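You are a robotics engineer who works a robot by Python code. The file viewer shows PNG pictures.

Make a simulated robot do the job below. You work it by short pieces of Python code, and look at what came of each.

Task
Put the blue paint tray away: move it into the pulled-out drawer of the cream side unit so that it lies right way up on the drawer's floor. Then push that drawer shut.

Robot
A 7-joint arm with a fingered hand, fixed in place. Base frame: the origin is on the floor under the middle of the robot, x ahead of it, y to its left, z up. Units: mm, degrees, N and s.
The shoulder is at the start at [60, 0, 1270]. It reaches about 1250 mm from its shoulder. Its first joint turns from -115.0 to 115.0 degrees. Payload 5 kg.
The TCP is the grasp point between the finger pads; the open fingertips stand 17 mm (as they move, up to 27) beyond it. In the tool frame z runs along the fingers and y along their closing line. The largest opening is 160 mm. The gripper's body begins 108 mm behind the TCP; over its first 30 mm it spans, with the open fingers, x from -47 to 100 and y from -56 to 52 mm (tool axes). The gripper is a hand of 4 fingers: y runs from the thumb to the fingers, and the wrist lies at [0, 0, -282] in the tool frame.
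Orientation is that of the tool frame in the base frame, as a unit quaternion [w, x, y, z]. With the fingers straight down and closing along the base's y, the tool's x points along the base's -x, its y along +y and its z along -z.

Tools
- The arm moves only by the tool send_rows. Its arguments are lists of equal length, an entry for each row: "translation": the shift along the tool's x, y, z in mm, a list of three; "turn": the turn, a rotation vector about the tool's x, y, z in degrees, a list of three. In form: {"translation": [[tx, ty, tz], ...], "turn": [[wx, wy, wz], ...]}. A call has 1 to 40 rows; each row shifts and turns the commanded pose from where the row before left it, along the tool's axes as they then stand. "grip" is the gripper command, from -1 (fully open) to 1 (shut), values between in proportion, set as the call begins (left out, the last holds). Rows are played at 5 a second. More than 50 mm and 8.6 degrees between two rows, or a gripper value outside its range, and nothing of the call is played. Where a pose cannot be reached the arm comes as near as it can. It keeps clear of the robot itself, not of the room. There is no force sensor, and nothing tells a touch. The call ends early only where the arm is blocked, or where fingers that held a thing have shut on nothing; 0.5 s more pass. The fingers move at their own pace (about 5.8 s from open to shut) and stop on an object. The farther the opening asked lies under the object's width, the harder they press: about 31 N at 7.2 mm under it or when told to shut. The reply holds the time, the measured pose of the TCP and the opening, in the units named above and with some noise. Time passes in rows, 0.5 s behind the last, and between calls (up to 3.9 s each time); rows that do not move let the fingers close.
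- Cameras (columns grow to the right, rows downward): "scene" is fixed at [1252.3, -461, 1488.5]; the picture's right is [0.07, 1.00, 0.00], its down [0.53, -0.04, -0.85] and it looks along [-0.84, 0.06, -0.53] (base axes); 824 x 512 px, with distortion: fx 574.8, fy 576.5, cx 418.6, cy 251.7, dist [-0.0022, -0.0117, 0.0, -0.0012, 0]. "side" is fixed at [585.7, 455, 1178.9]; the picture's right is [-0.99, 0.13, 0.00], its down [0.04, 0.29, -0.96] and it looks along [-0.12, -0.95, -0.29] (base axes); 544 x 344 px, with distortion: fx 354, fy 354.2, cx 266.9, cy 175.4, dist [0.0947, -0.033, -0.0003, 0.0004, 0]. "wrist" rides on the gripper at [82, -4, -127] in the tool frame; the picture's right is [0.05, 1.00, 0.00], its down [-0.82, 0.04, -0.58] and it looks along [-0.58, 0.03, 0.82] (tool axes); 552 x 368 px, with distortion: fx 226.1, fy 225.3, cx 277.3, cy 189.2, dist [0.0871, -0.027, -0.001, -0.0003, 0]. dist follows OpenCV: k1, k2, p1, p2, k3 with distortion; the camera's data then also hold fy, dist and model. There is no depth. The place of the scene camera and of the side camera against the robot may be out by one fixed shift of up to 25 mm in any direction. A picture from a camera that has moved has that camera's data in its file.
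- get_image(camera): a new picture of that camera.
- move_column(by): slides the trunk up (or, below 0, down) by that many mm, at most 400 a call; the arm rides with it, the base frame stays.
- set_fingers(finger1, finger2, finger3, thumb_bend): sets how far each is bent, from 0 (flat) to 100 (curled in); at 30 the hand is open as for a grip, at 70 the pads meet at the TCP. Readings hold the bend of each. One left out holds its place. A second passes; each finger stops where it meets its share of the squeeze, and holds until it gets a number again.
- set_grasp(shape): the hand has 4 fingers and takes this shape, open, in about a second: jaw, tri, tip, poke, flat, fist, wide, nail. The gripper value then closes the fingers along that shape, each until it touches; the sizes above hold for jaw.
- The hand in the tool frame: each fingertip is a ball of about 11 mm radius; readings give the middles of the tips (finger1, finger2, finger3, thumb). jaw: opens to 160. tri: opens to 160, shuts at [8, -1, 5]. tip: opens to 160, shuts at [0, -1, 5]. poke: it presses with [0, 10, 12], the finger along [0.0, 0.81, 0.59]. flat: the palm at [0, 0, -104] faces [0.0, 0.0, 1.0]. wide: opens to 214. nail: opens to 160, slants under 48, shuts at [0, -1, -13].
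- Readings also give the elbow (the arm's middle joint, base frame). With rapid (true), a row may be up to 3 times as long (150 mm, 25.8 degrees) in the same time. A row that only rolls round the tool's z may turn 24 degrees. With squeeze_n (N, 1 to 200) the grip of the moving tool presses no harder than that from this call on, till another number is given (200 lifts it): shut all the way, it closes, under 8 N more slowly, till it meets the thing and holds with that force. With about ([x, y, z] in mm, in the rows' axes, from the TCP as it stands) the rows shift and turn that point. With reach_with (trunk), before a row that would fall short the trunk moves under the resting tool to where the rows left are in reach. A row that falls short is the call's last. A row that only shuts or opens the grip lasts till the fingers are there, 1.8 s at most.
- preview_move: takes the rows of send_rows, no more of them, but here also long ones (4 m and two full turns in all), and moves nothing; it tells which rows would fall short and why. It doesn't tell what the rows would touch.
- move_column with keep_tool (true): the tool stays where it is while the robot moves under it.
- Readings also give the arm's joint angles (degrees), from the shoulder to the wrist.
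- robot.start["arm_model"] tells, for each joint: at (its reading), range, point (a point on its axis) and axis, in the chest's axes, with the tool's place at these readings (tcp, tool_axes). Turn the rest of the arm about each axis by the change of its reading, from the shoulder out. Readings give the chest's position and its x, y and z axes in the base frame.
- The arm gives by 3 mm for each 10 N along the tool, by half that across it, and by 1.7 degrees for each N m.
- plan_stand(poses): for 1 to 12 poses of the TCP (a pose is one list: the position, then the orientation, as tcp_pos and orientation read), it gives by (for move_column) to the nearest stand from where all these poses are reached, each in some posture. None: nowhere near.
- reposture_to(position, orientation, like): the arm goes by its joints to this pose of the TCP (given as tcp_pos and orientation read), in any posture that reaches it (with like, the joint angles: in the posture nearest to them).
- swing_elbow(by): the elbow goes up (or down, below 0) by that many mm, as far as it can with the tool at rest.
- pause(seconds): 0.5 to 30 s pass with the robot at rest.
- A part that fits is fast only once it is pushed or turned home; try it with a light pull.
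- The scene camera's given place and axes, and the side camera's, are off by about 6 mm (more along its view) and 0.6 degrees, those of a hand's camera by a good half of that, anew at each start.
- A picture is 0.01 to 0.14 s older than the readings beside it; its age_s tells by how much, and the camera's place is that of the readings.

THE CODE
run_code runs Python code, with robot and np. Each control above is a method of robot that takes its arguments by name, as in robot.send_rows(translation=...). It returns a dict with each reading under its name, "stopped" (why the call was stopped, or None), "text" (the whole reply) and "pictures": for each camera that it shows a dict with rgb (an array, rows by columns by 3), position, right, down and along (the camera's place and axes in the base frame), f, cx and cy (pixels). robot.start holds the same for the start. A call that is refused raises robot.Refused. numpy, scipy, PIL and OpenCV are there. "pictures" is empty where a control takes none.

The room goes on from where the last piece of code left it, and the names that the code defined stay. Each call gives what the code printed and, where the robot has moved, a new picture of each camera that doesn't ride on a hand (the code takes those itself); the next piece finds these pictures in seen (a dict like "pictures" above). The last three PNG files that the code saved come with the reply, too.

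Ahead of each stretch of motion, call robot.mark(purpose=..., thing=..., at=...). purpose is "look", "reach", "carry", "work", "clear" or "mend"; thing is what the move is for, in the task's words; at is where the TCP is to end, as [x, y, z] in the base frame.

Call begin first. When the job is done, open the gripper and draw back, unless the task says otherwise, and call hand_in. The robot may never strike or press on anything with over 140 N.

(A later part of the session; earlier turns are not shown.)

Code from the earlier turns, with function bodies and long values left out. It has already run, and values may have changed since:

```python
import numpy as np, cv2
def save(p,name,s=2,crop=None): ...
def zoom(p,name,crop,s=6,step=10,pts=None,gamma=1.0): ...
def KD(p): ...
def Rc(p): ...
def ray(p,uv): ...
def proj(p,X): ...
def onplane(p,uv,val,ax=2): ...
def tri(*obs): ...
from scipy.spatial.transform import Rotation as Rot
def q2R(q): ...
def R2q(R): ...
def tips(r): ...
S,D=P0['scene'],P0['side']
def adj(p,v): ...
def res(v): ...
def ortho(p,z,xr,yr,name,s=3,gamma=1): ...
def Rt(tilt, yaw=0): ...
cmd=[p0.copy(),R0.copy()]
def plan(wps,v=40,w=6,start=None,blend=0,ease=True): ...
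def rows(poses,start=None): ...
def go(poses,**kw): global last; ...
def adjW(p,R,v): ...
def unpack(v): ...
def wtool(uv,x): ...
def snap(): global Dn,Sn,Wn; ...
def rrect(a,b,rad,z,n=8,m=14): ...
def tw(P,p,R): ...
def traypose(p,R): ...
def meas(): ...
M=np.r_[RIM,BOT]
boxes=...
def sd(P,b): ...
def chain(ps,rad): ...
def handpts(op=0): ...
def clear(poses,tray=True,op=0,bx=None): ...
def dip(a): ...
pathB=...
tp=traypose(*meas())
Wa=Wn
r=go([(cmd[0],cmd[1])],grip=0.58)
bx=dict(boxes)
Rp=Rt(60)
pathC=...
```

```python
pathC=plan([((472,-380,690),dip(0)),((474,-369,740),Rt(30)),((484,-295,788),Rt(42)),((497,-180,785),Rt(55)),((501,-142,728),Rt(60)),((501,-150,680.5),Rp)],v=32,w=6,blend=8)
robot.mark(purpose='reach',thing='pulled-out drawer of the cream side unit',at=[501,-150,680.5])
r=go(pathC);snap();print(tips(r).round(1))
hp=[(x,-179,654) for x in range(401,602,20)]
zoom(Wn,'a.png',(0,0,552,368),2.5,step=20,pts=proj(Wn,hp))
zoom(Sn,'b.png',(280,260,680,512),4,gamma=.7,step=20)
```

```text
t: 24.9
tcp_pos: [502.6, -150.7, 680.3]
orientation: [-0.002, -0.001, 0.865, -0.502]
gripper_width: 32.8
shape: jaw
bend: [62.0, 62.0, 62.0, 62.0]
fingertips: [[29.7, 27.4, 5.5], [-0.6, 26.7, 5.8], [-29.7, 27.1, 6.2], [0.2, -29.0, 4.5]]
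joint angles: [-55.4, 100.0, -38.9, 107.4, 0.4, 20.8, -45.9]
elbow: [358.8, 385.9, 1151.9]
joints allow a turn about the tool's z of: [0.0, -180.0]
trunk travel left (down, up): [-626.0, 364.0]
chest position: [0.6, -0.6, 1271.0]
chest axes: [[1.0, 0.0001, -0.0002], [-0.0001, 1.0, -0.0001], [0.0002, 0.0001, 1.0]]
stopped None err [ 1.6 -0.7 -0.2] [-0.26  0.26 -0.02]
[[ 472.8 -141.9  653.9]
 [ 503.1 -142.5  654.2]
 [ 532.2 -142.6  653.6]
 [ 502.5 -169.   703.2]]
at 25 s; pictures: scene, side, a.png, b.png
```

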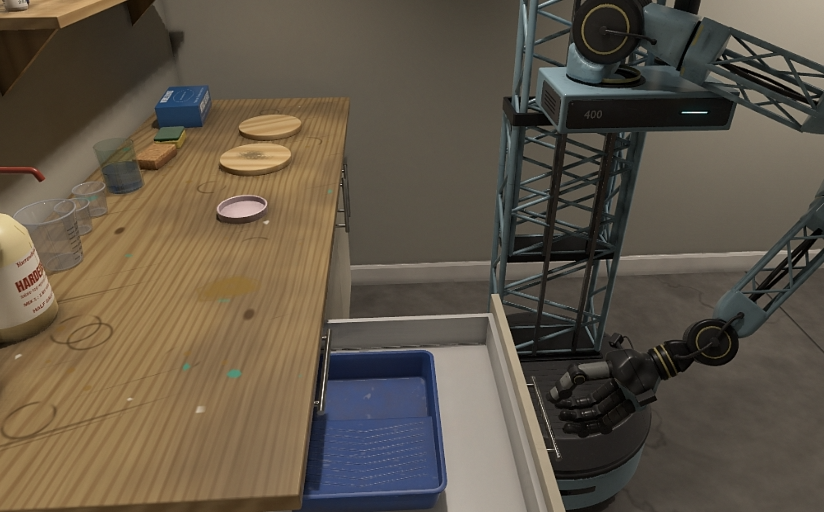

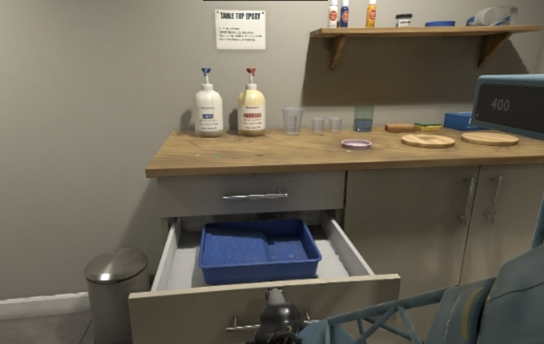

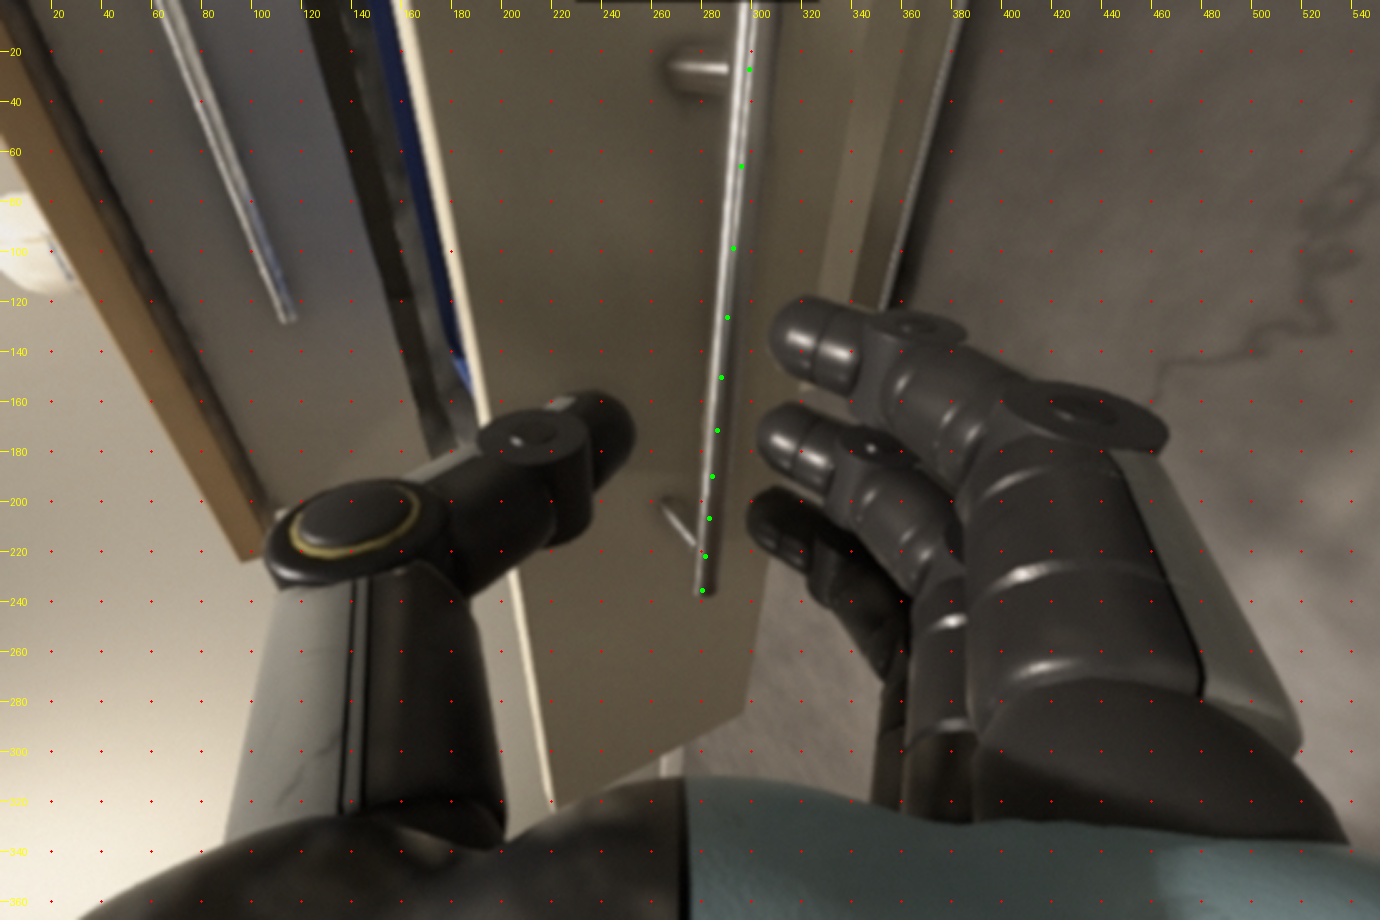

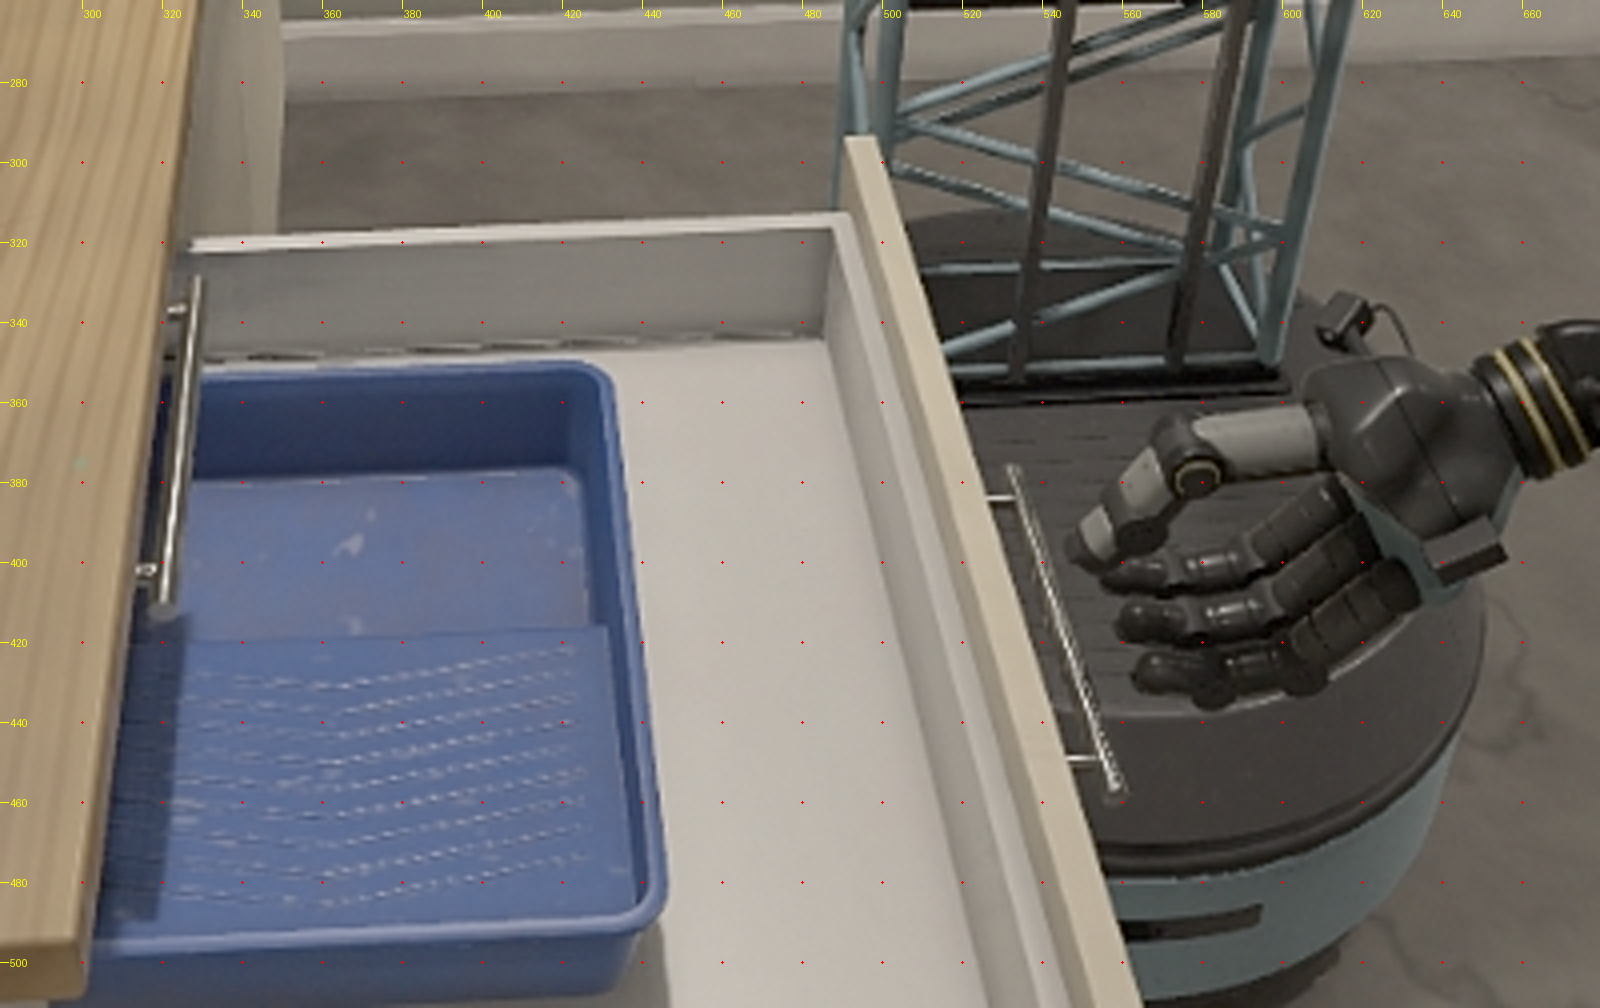

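```python
steps=[7,8,8,10,14,18]+[21]*14+[18,13,9,6]
ys=-150-np.cumsum(steps);print(ys[-1])
robot.mark(purpose='work',thing='pulled-out drawer of the cream side unit',at=[501,-574,680])
r=go([(np.array([501,y,680.]),Rp) for y in ys]);snap();print(tips(r).round(1))
yh=tips(r)[:3,1].mean()-17
hp=[(x,yh,654) for x in range(401,602,20)]+[(x,-578,798) for x in range(401,602,20)]
zoom(Wn,'a.png',(0,0,552,368),2.5,step=20,pts=proj(Wn,hp),gamma=.7)
zoom(Sn,'b.png',(260,280,480,512),5,gamma=.7,step=20)
zoom(Dn,'c.png',(120,140,410,344),5,gamma=.7)
```

```text
-555
t: 32.5
tcp_pos: [501.0, -554.6, 680.2]
orientation: [-0.001, -0.002, 0.867, -0.499]
gripper_width: 32.8
shape: jaw
bend: [62.0, 62.0, 62.0, 62.0]
fingertips: [[29.7, 27.4, 5.5], [-0.6, 26.7, 5.8], [-29.7, 27.1, 6.2], [0.2, -29.0, 4.5]]
joint angles: [-6.2, 101.6, -44.8, 96.9, -116.3, 16.2, 40.0]
elbow: [544.2, 23.7, 1141.5]
joints allow a turn about the tool's z of: [210.0, -70.0]
trunk travel left (down, up): [-626.0, 364.0]
chest position: [-0.1, -0.3, 1270.4]
chest axes: [[1.0, 0.0, -0.0001], [0.0, 1.0, -0.0001], [0.0001, 0.0001, 1.0]]
stopped None err [0.  0.4 0.2] [0.16 0.21 0.14]
[[ 471.2 -545.7  653.9]
 [ 501.5 -546.2  654.2]
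 [ 530.6 -546.3  653.5]
 [ 500.9 -573.1  703. ]]
at 33 s; pictures: scene, side, a.png, b.png, c.png
```

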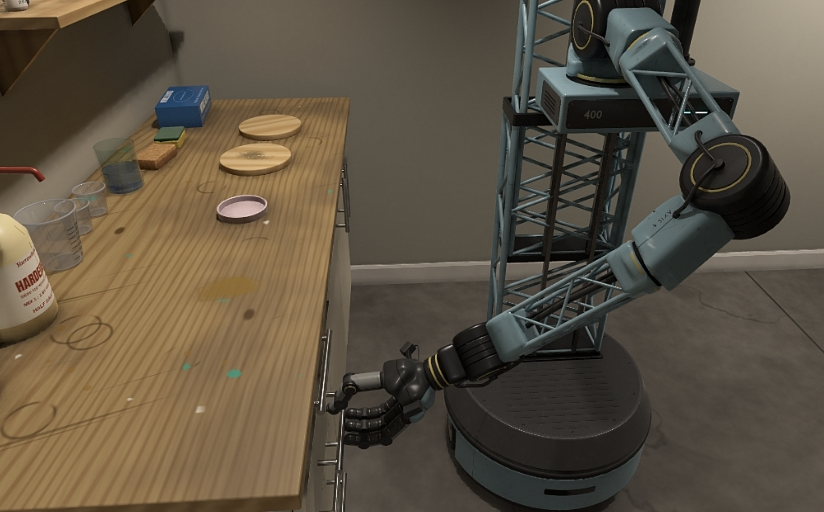

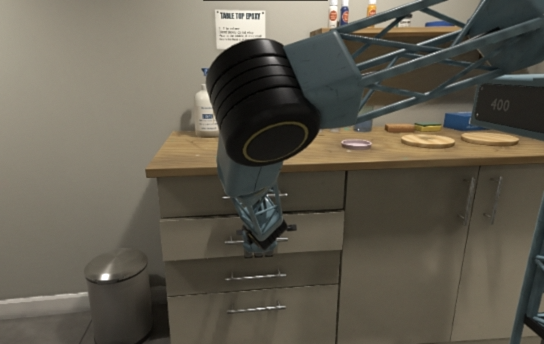

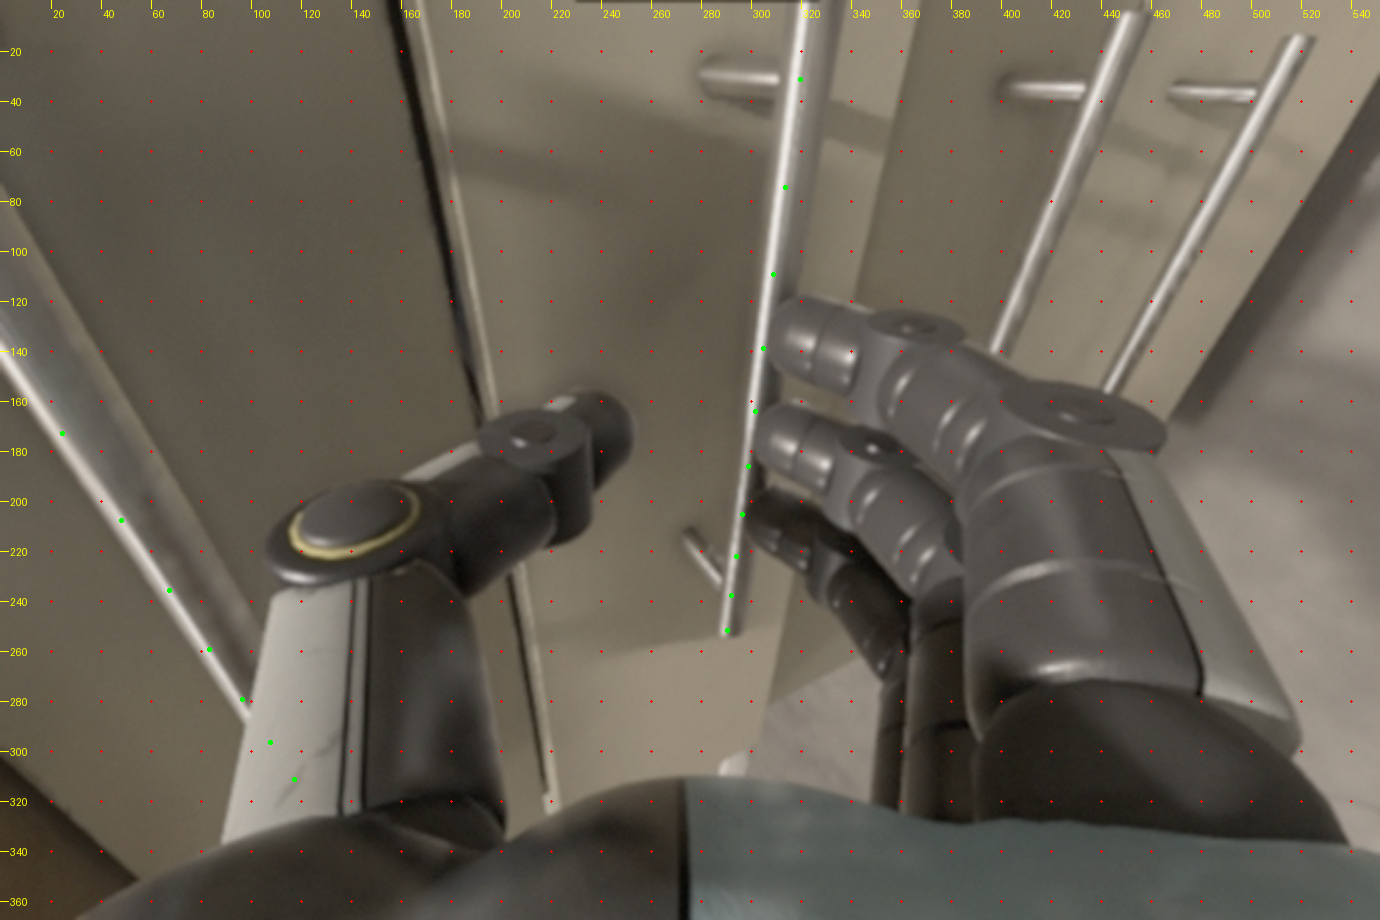

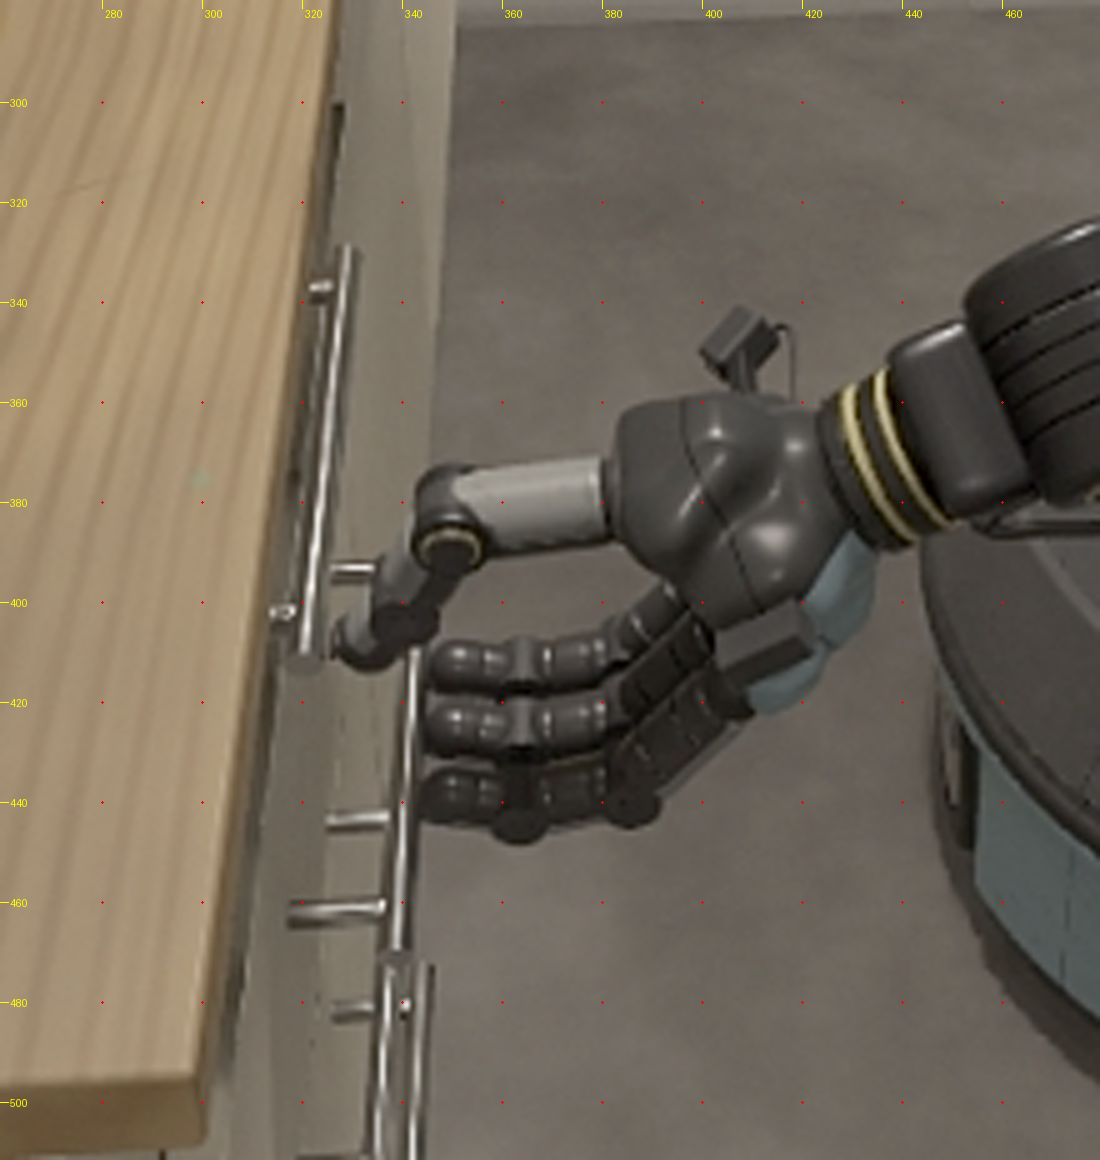

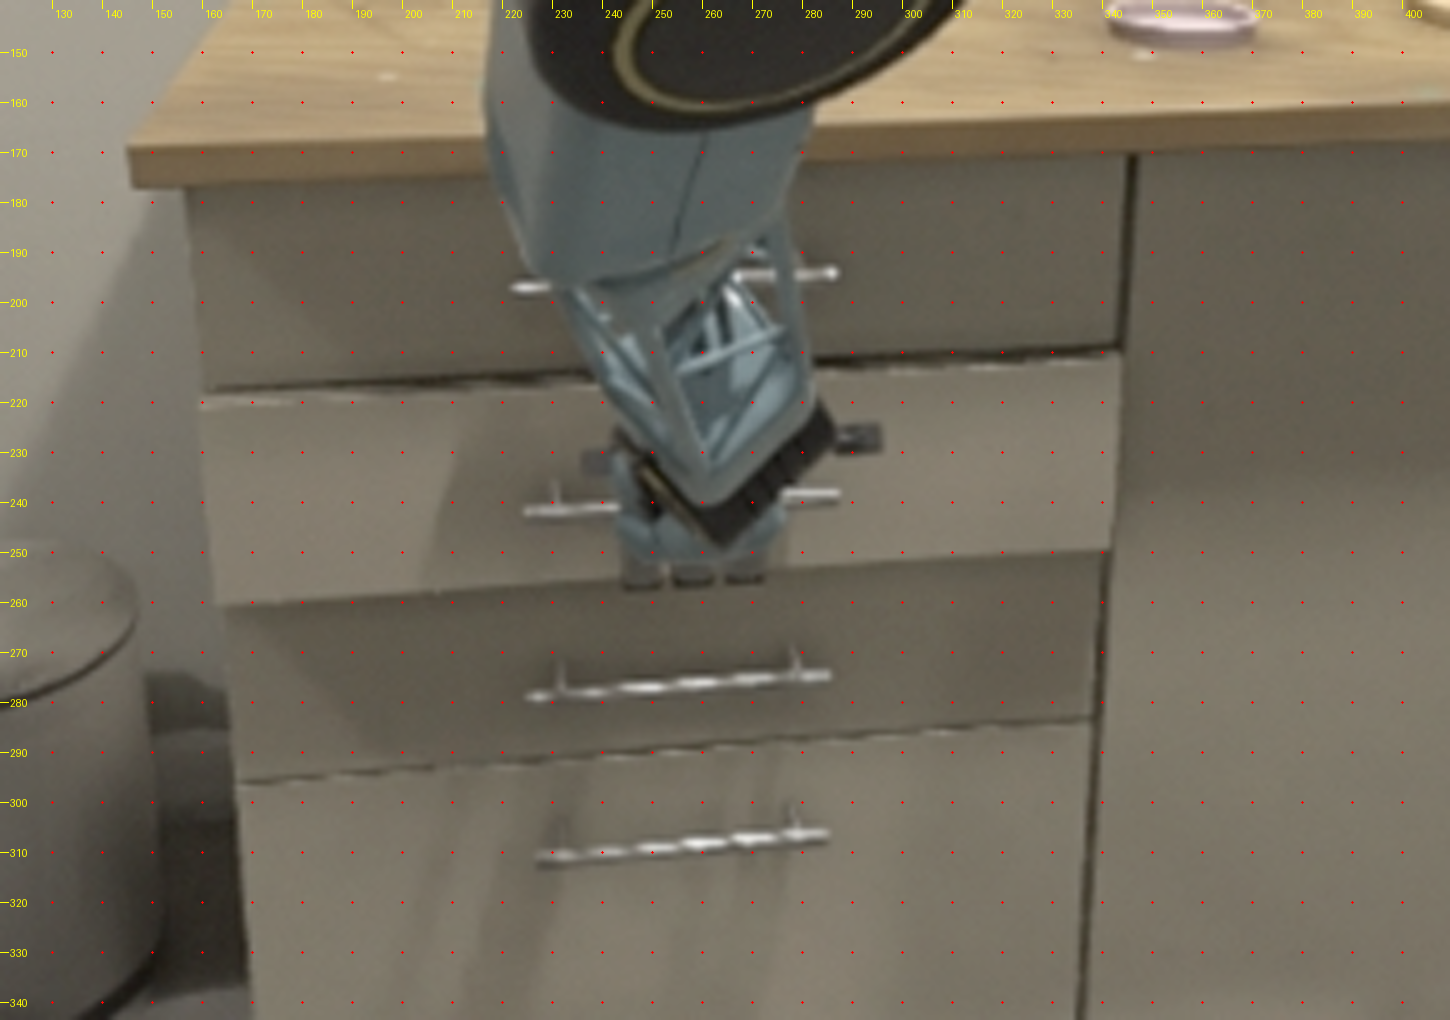

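```python
Wb=Wn
r=go([(np.array([501,y,680.]),Rp) for y in (-561,-566,-570,-573,-574.5)]);snap();print(tips(r).round(1))
hp=[(x,-578,z) for x in range(401,602,20) for z in (798,654,510,366)]
zoom(Wn,'a.png',(0,0,552,368),2.5,step=20,pts=proj(Wn,hp),gamma=.7)
zoom(Sn,'b.png',(260,280,480,512),5,gamma=.7,step=20,pts=proj(Sn,hp))
zoom(Dn,'c.png',(120,140,410,344),5,gamma=.7)
```

```text
t: 33.8
tcp_pos: [501.4, -572.6, 680.9]
orientation: [-0.001, -0.002, 0.867, -0.499]
gripper_width: 33.5
shape: jaw
bend: [62.0, 62.0, 62.0, 62.0]
fingertips: [[29.7, 27.4, 5.5], [-0.6, 26.7, 5.8], [-29.7, 27.1, 6.2], [0.2, -29.0, 4.5]]
joint angles: [-4.0, 101.6, -45.3, 95.3, -117.3, 16.4, 39.5]
elbow: [541.8, 2.7, 1139.0]
joints allow a turn about the tool's z of: [210.0, -70.0]
trunk travel left (down, up): [-626.0, 364.0]
chest position: [-0.3, 0.0, 1270.4]
chest axes: [[1.0, 0.0002, 0.0], [-0.0002, 1.0, -0.0003], [0.0, 0.0003, 1.0]]
stopped None err [0.4 1.9 0.9] [0.16 0.21 0.14]
[[ 471.6 -563.7  654.6]
 [ 501.9 -564.2  654.9]
 [ 531.  -564.3  654.2]
 [ 501.3 -591.1  703.7]]
at 34 s; pictures: scene, side, a.png, b.png, c.png
```

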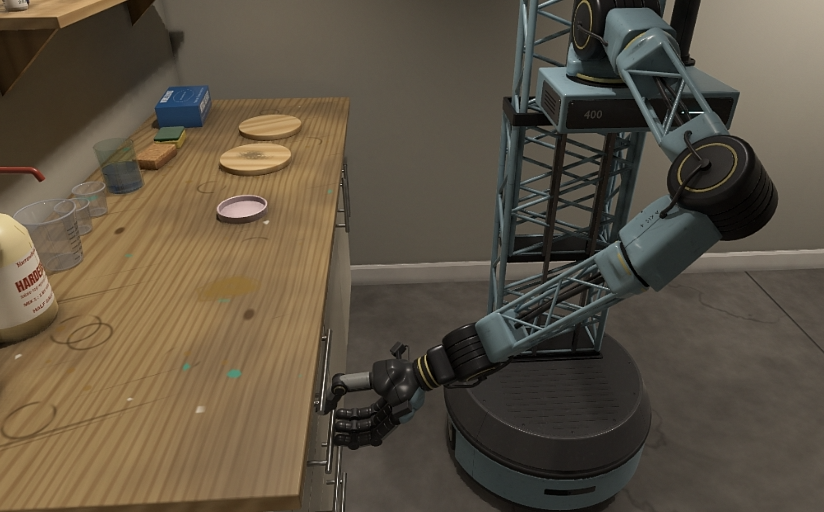

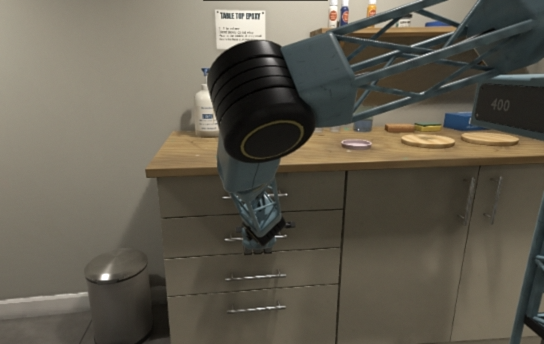

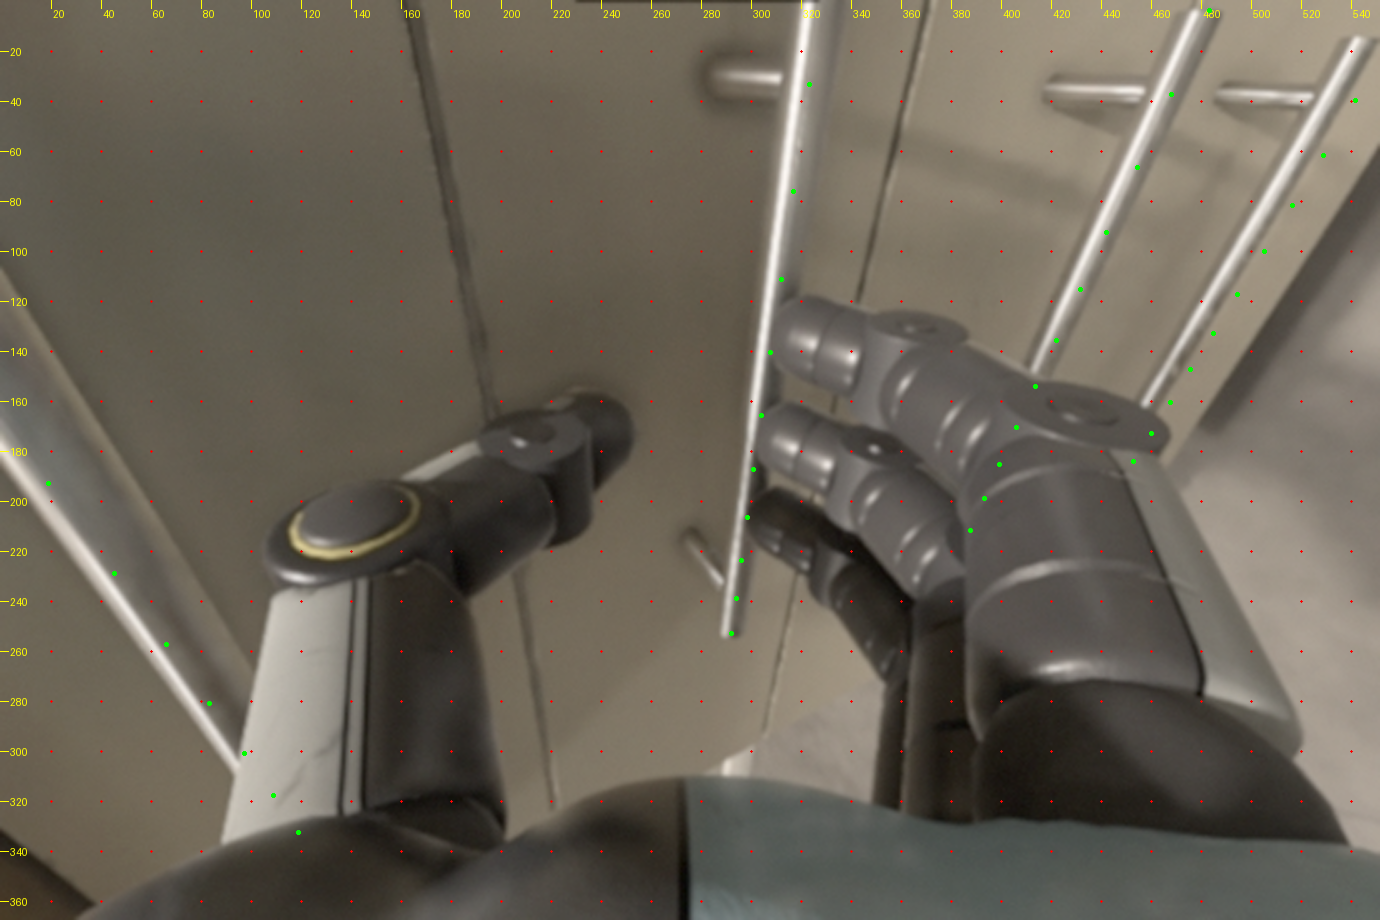

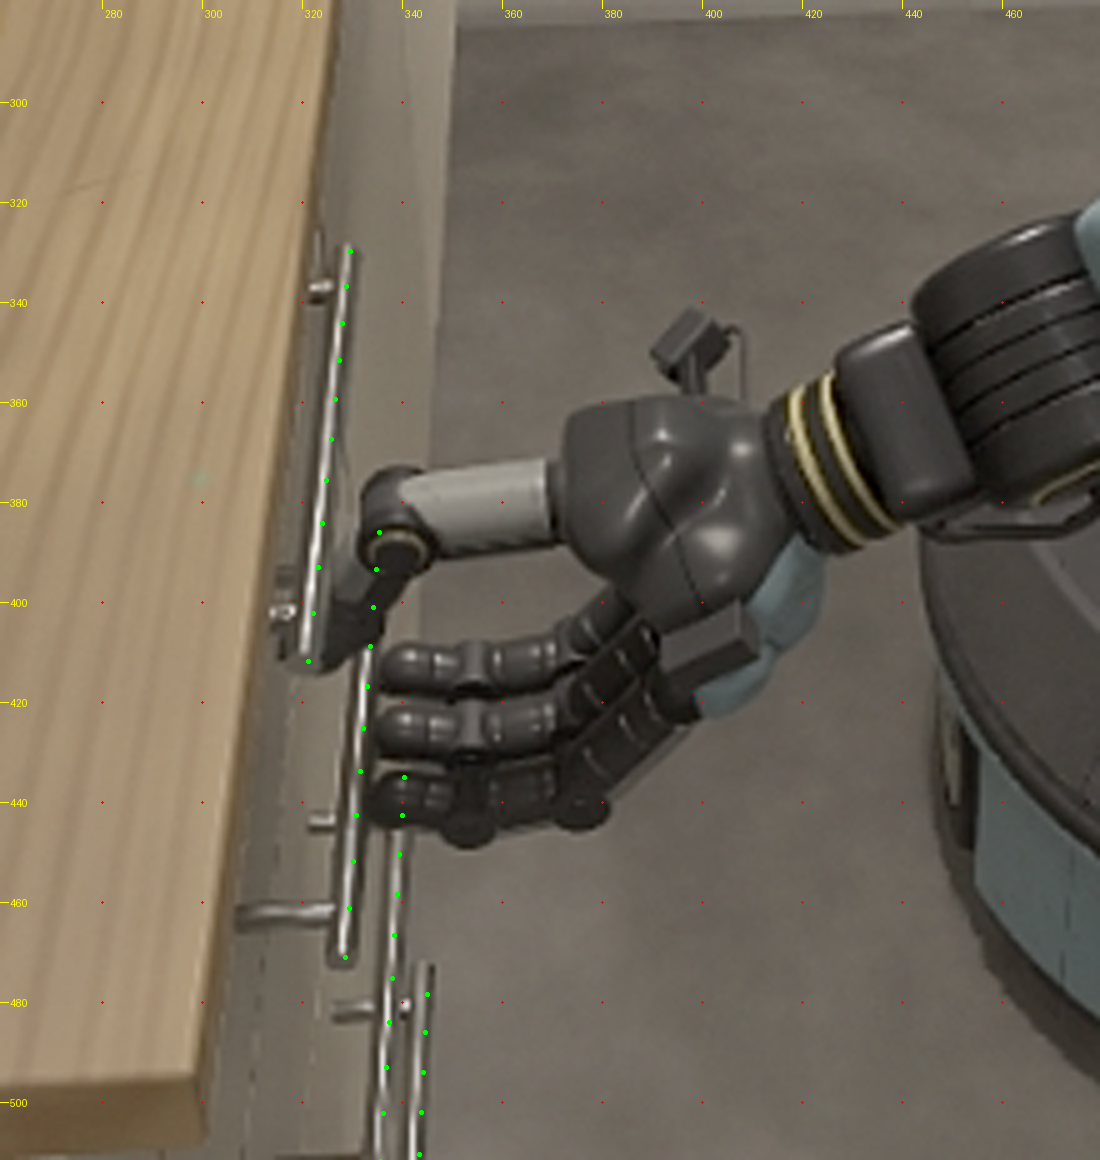

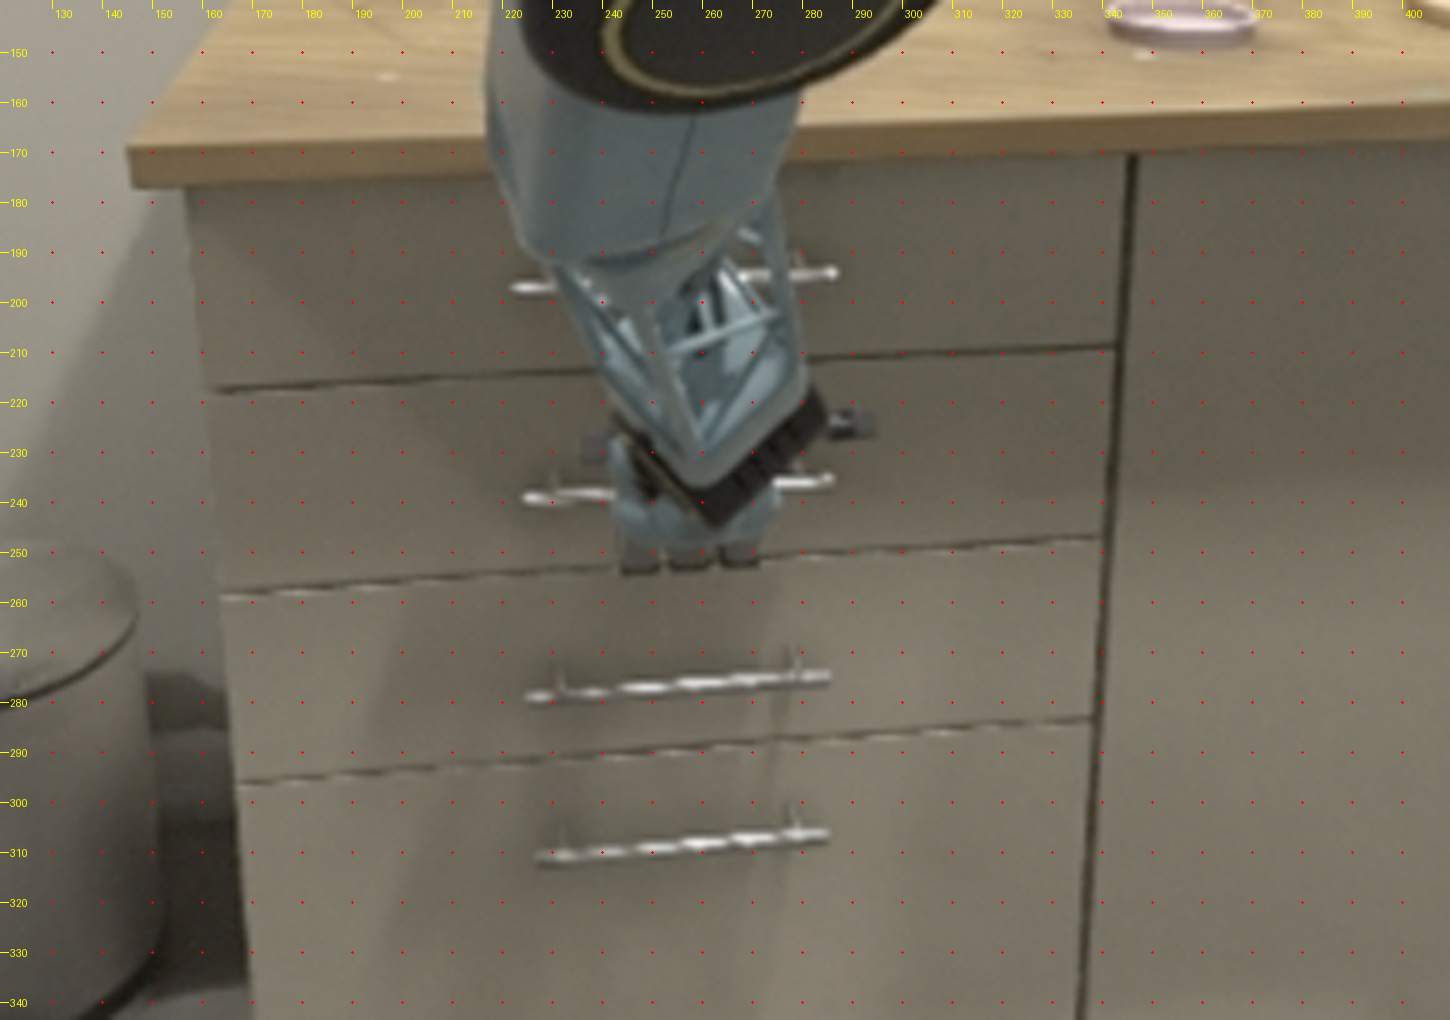

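```python
robot.mark(purpose='clear',thing='pulled-out drawer of the cream side unit',at=[501,-390,730])
r=go(plan([((501,-530,682),Rp),((501,-390,730),Rp)],v=26,blend=8),grip=-1);snap()
zoom(Sn,'b.png',(260,280,480,512),5,gamma=.7,step=20,pts=proj(Sn,hp))
zoom(Dn,'c.png',(120,140,410,344),5,gamma=.7)
save(np.hstack([S['rgb'][60:380,:360],Sn['rgb'][60:380,:360]]),'a.png',2)
```

```text
t: 36.4
tcp_pos: [501.6, -390.7, 730.1]
orientation: [-0.001, -0.002, 0.866, -0.5]
gripper_width: 159.8
shape: jaw
bend: [30.0, 30.0, 30.0, 30.0]
fingertips: [[29.6, 90.7, 7.3], [0.0, 90.5, 6.6], [-29.8, 91.1, 7.1], [0.4, -92.0, 4.5]]
joint angles: [-28.0, 97.8, -43.7, 111.3, -97.1, 10.1, 32.4]
elbow: [504.9, 207.4, 1173.5]
joints allow a turn about the tool's z of: [210.0, -270.0]
trunk travel left (down, up): [-626.0, 364.0]
chest position: [-0.2, -0.3, 1270.9]
chest axes: [[1.0, 0.0, -0.0001], [0.0, 1.0, -0.0001], [0.0001, 0.0001, 1.0]]
stopped None err [ 0.6 -0.7  0.1] [-0.    0.21  0.14]
at 36 s; pictures: scene, side, b.png, c.png, a.png
```

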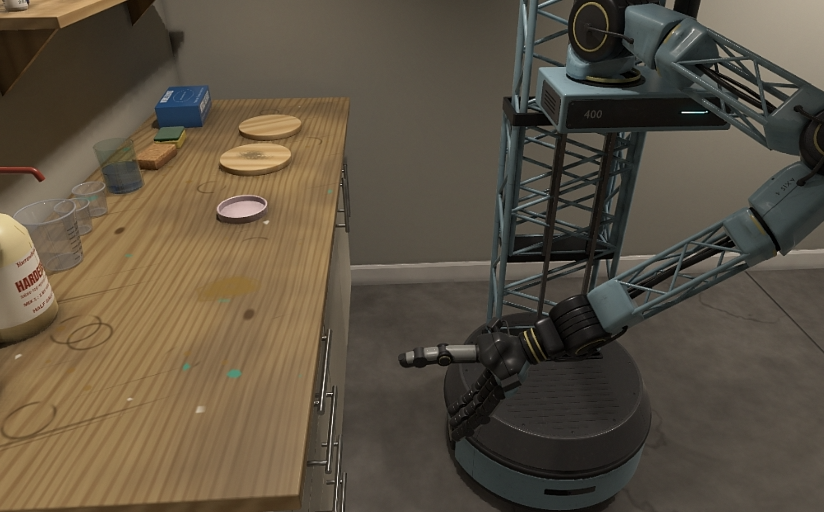

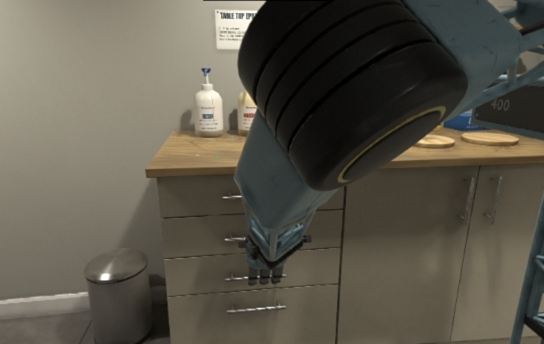

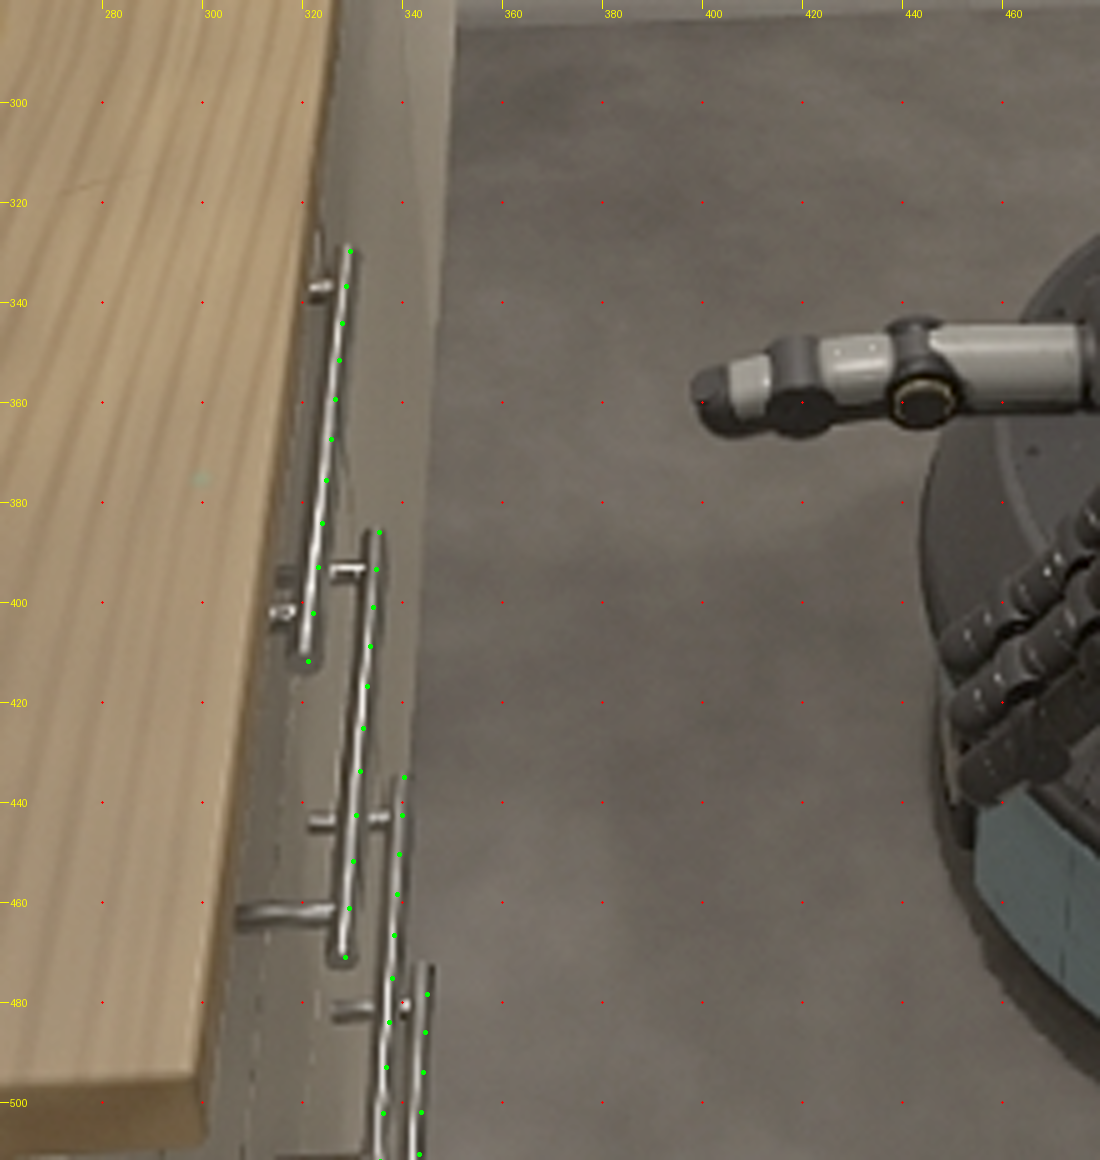

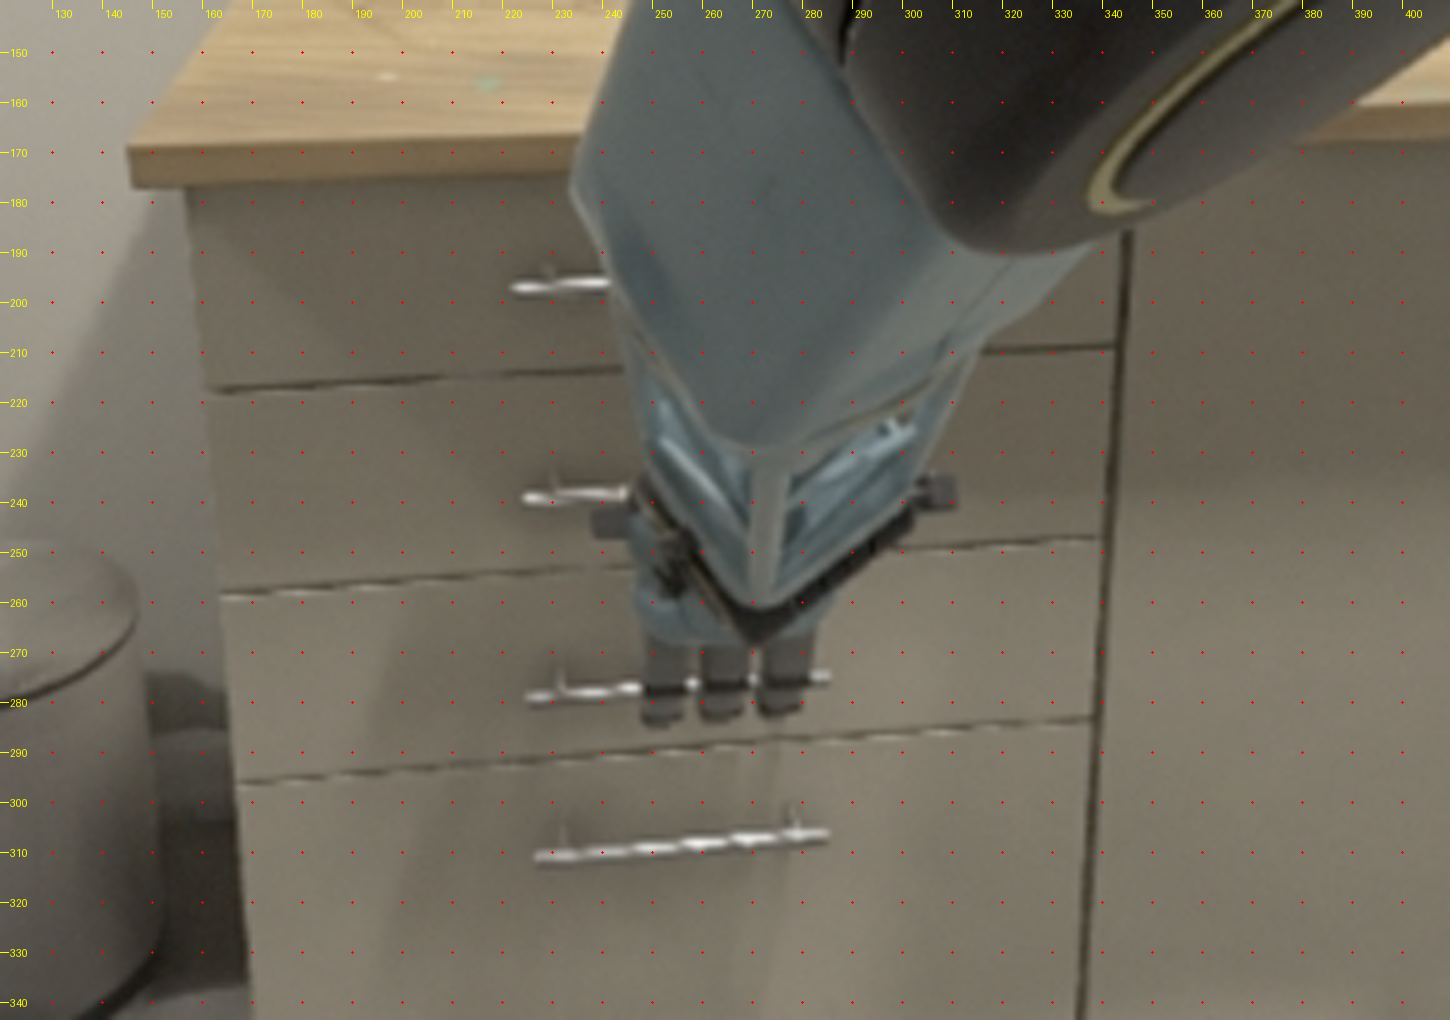

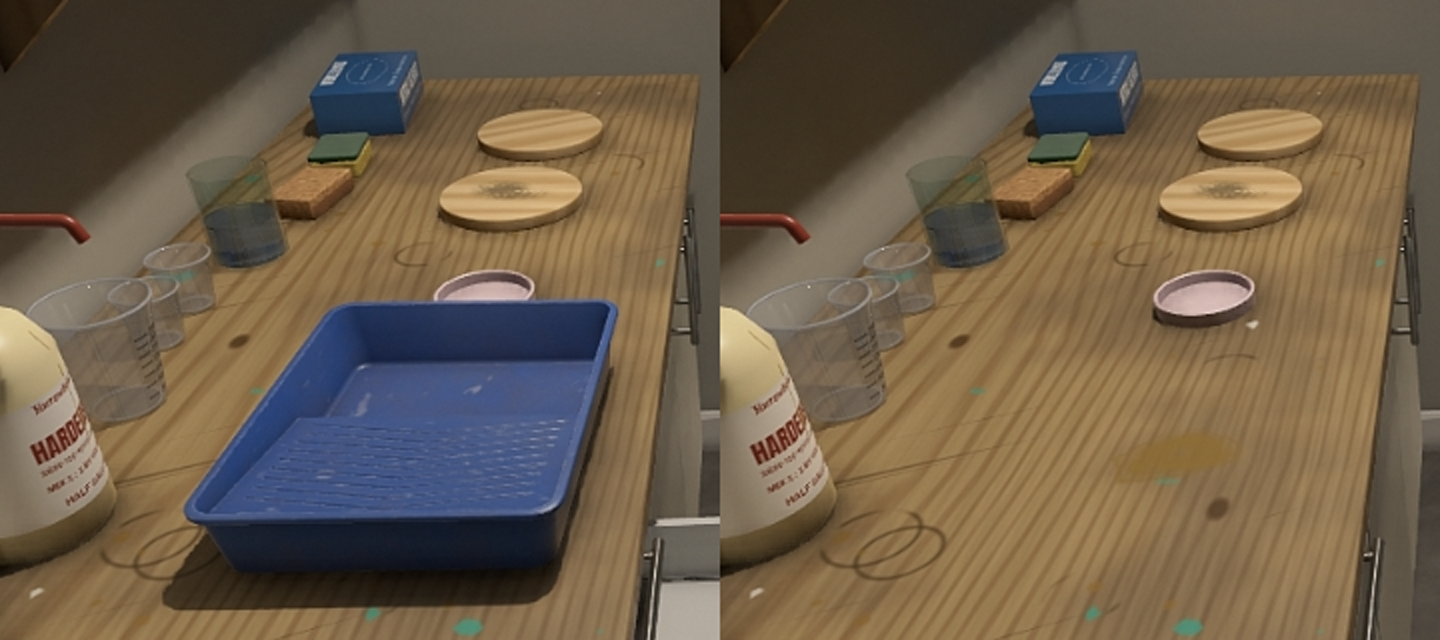

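Request:
hand_in()

```text
Handed in.
```

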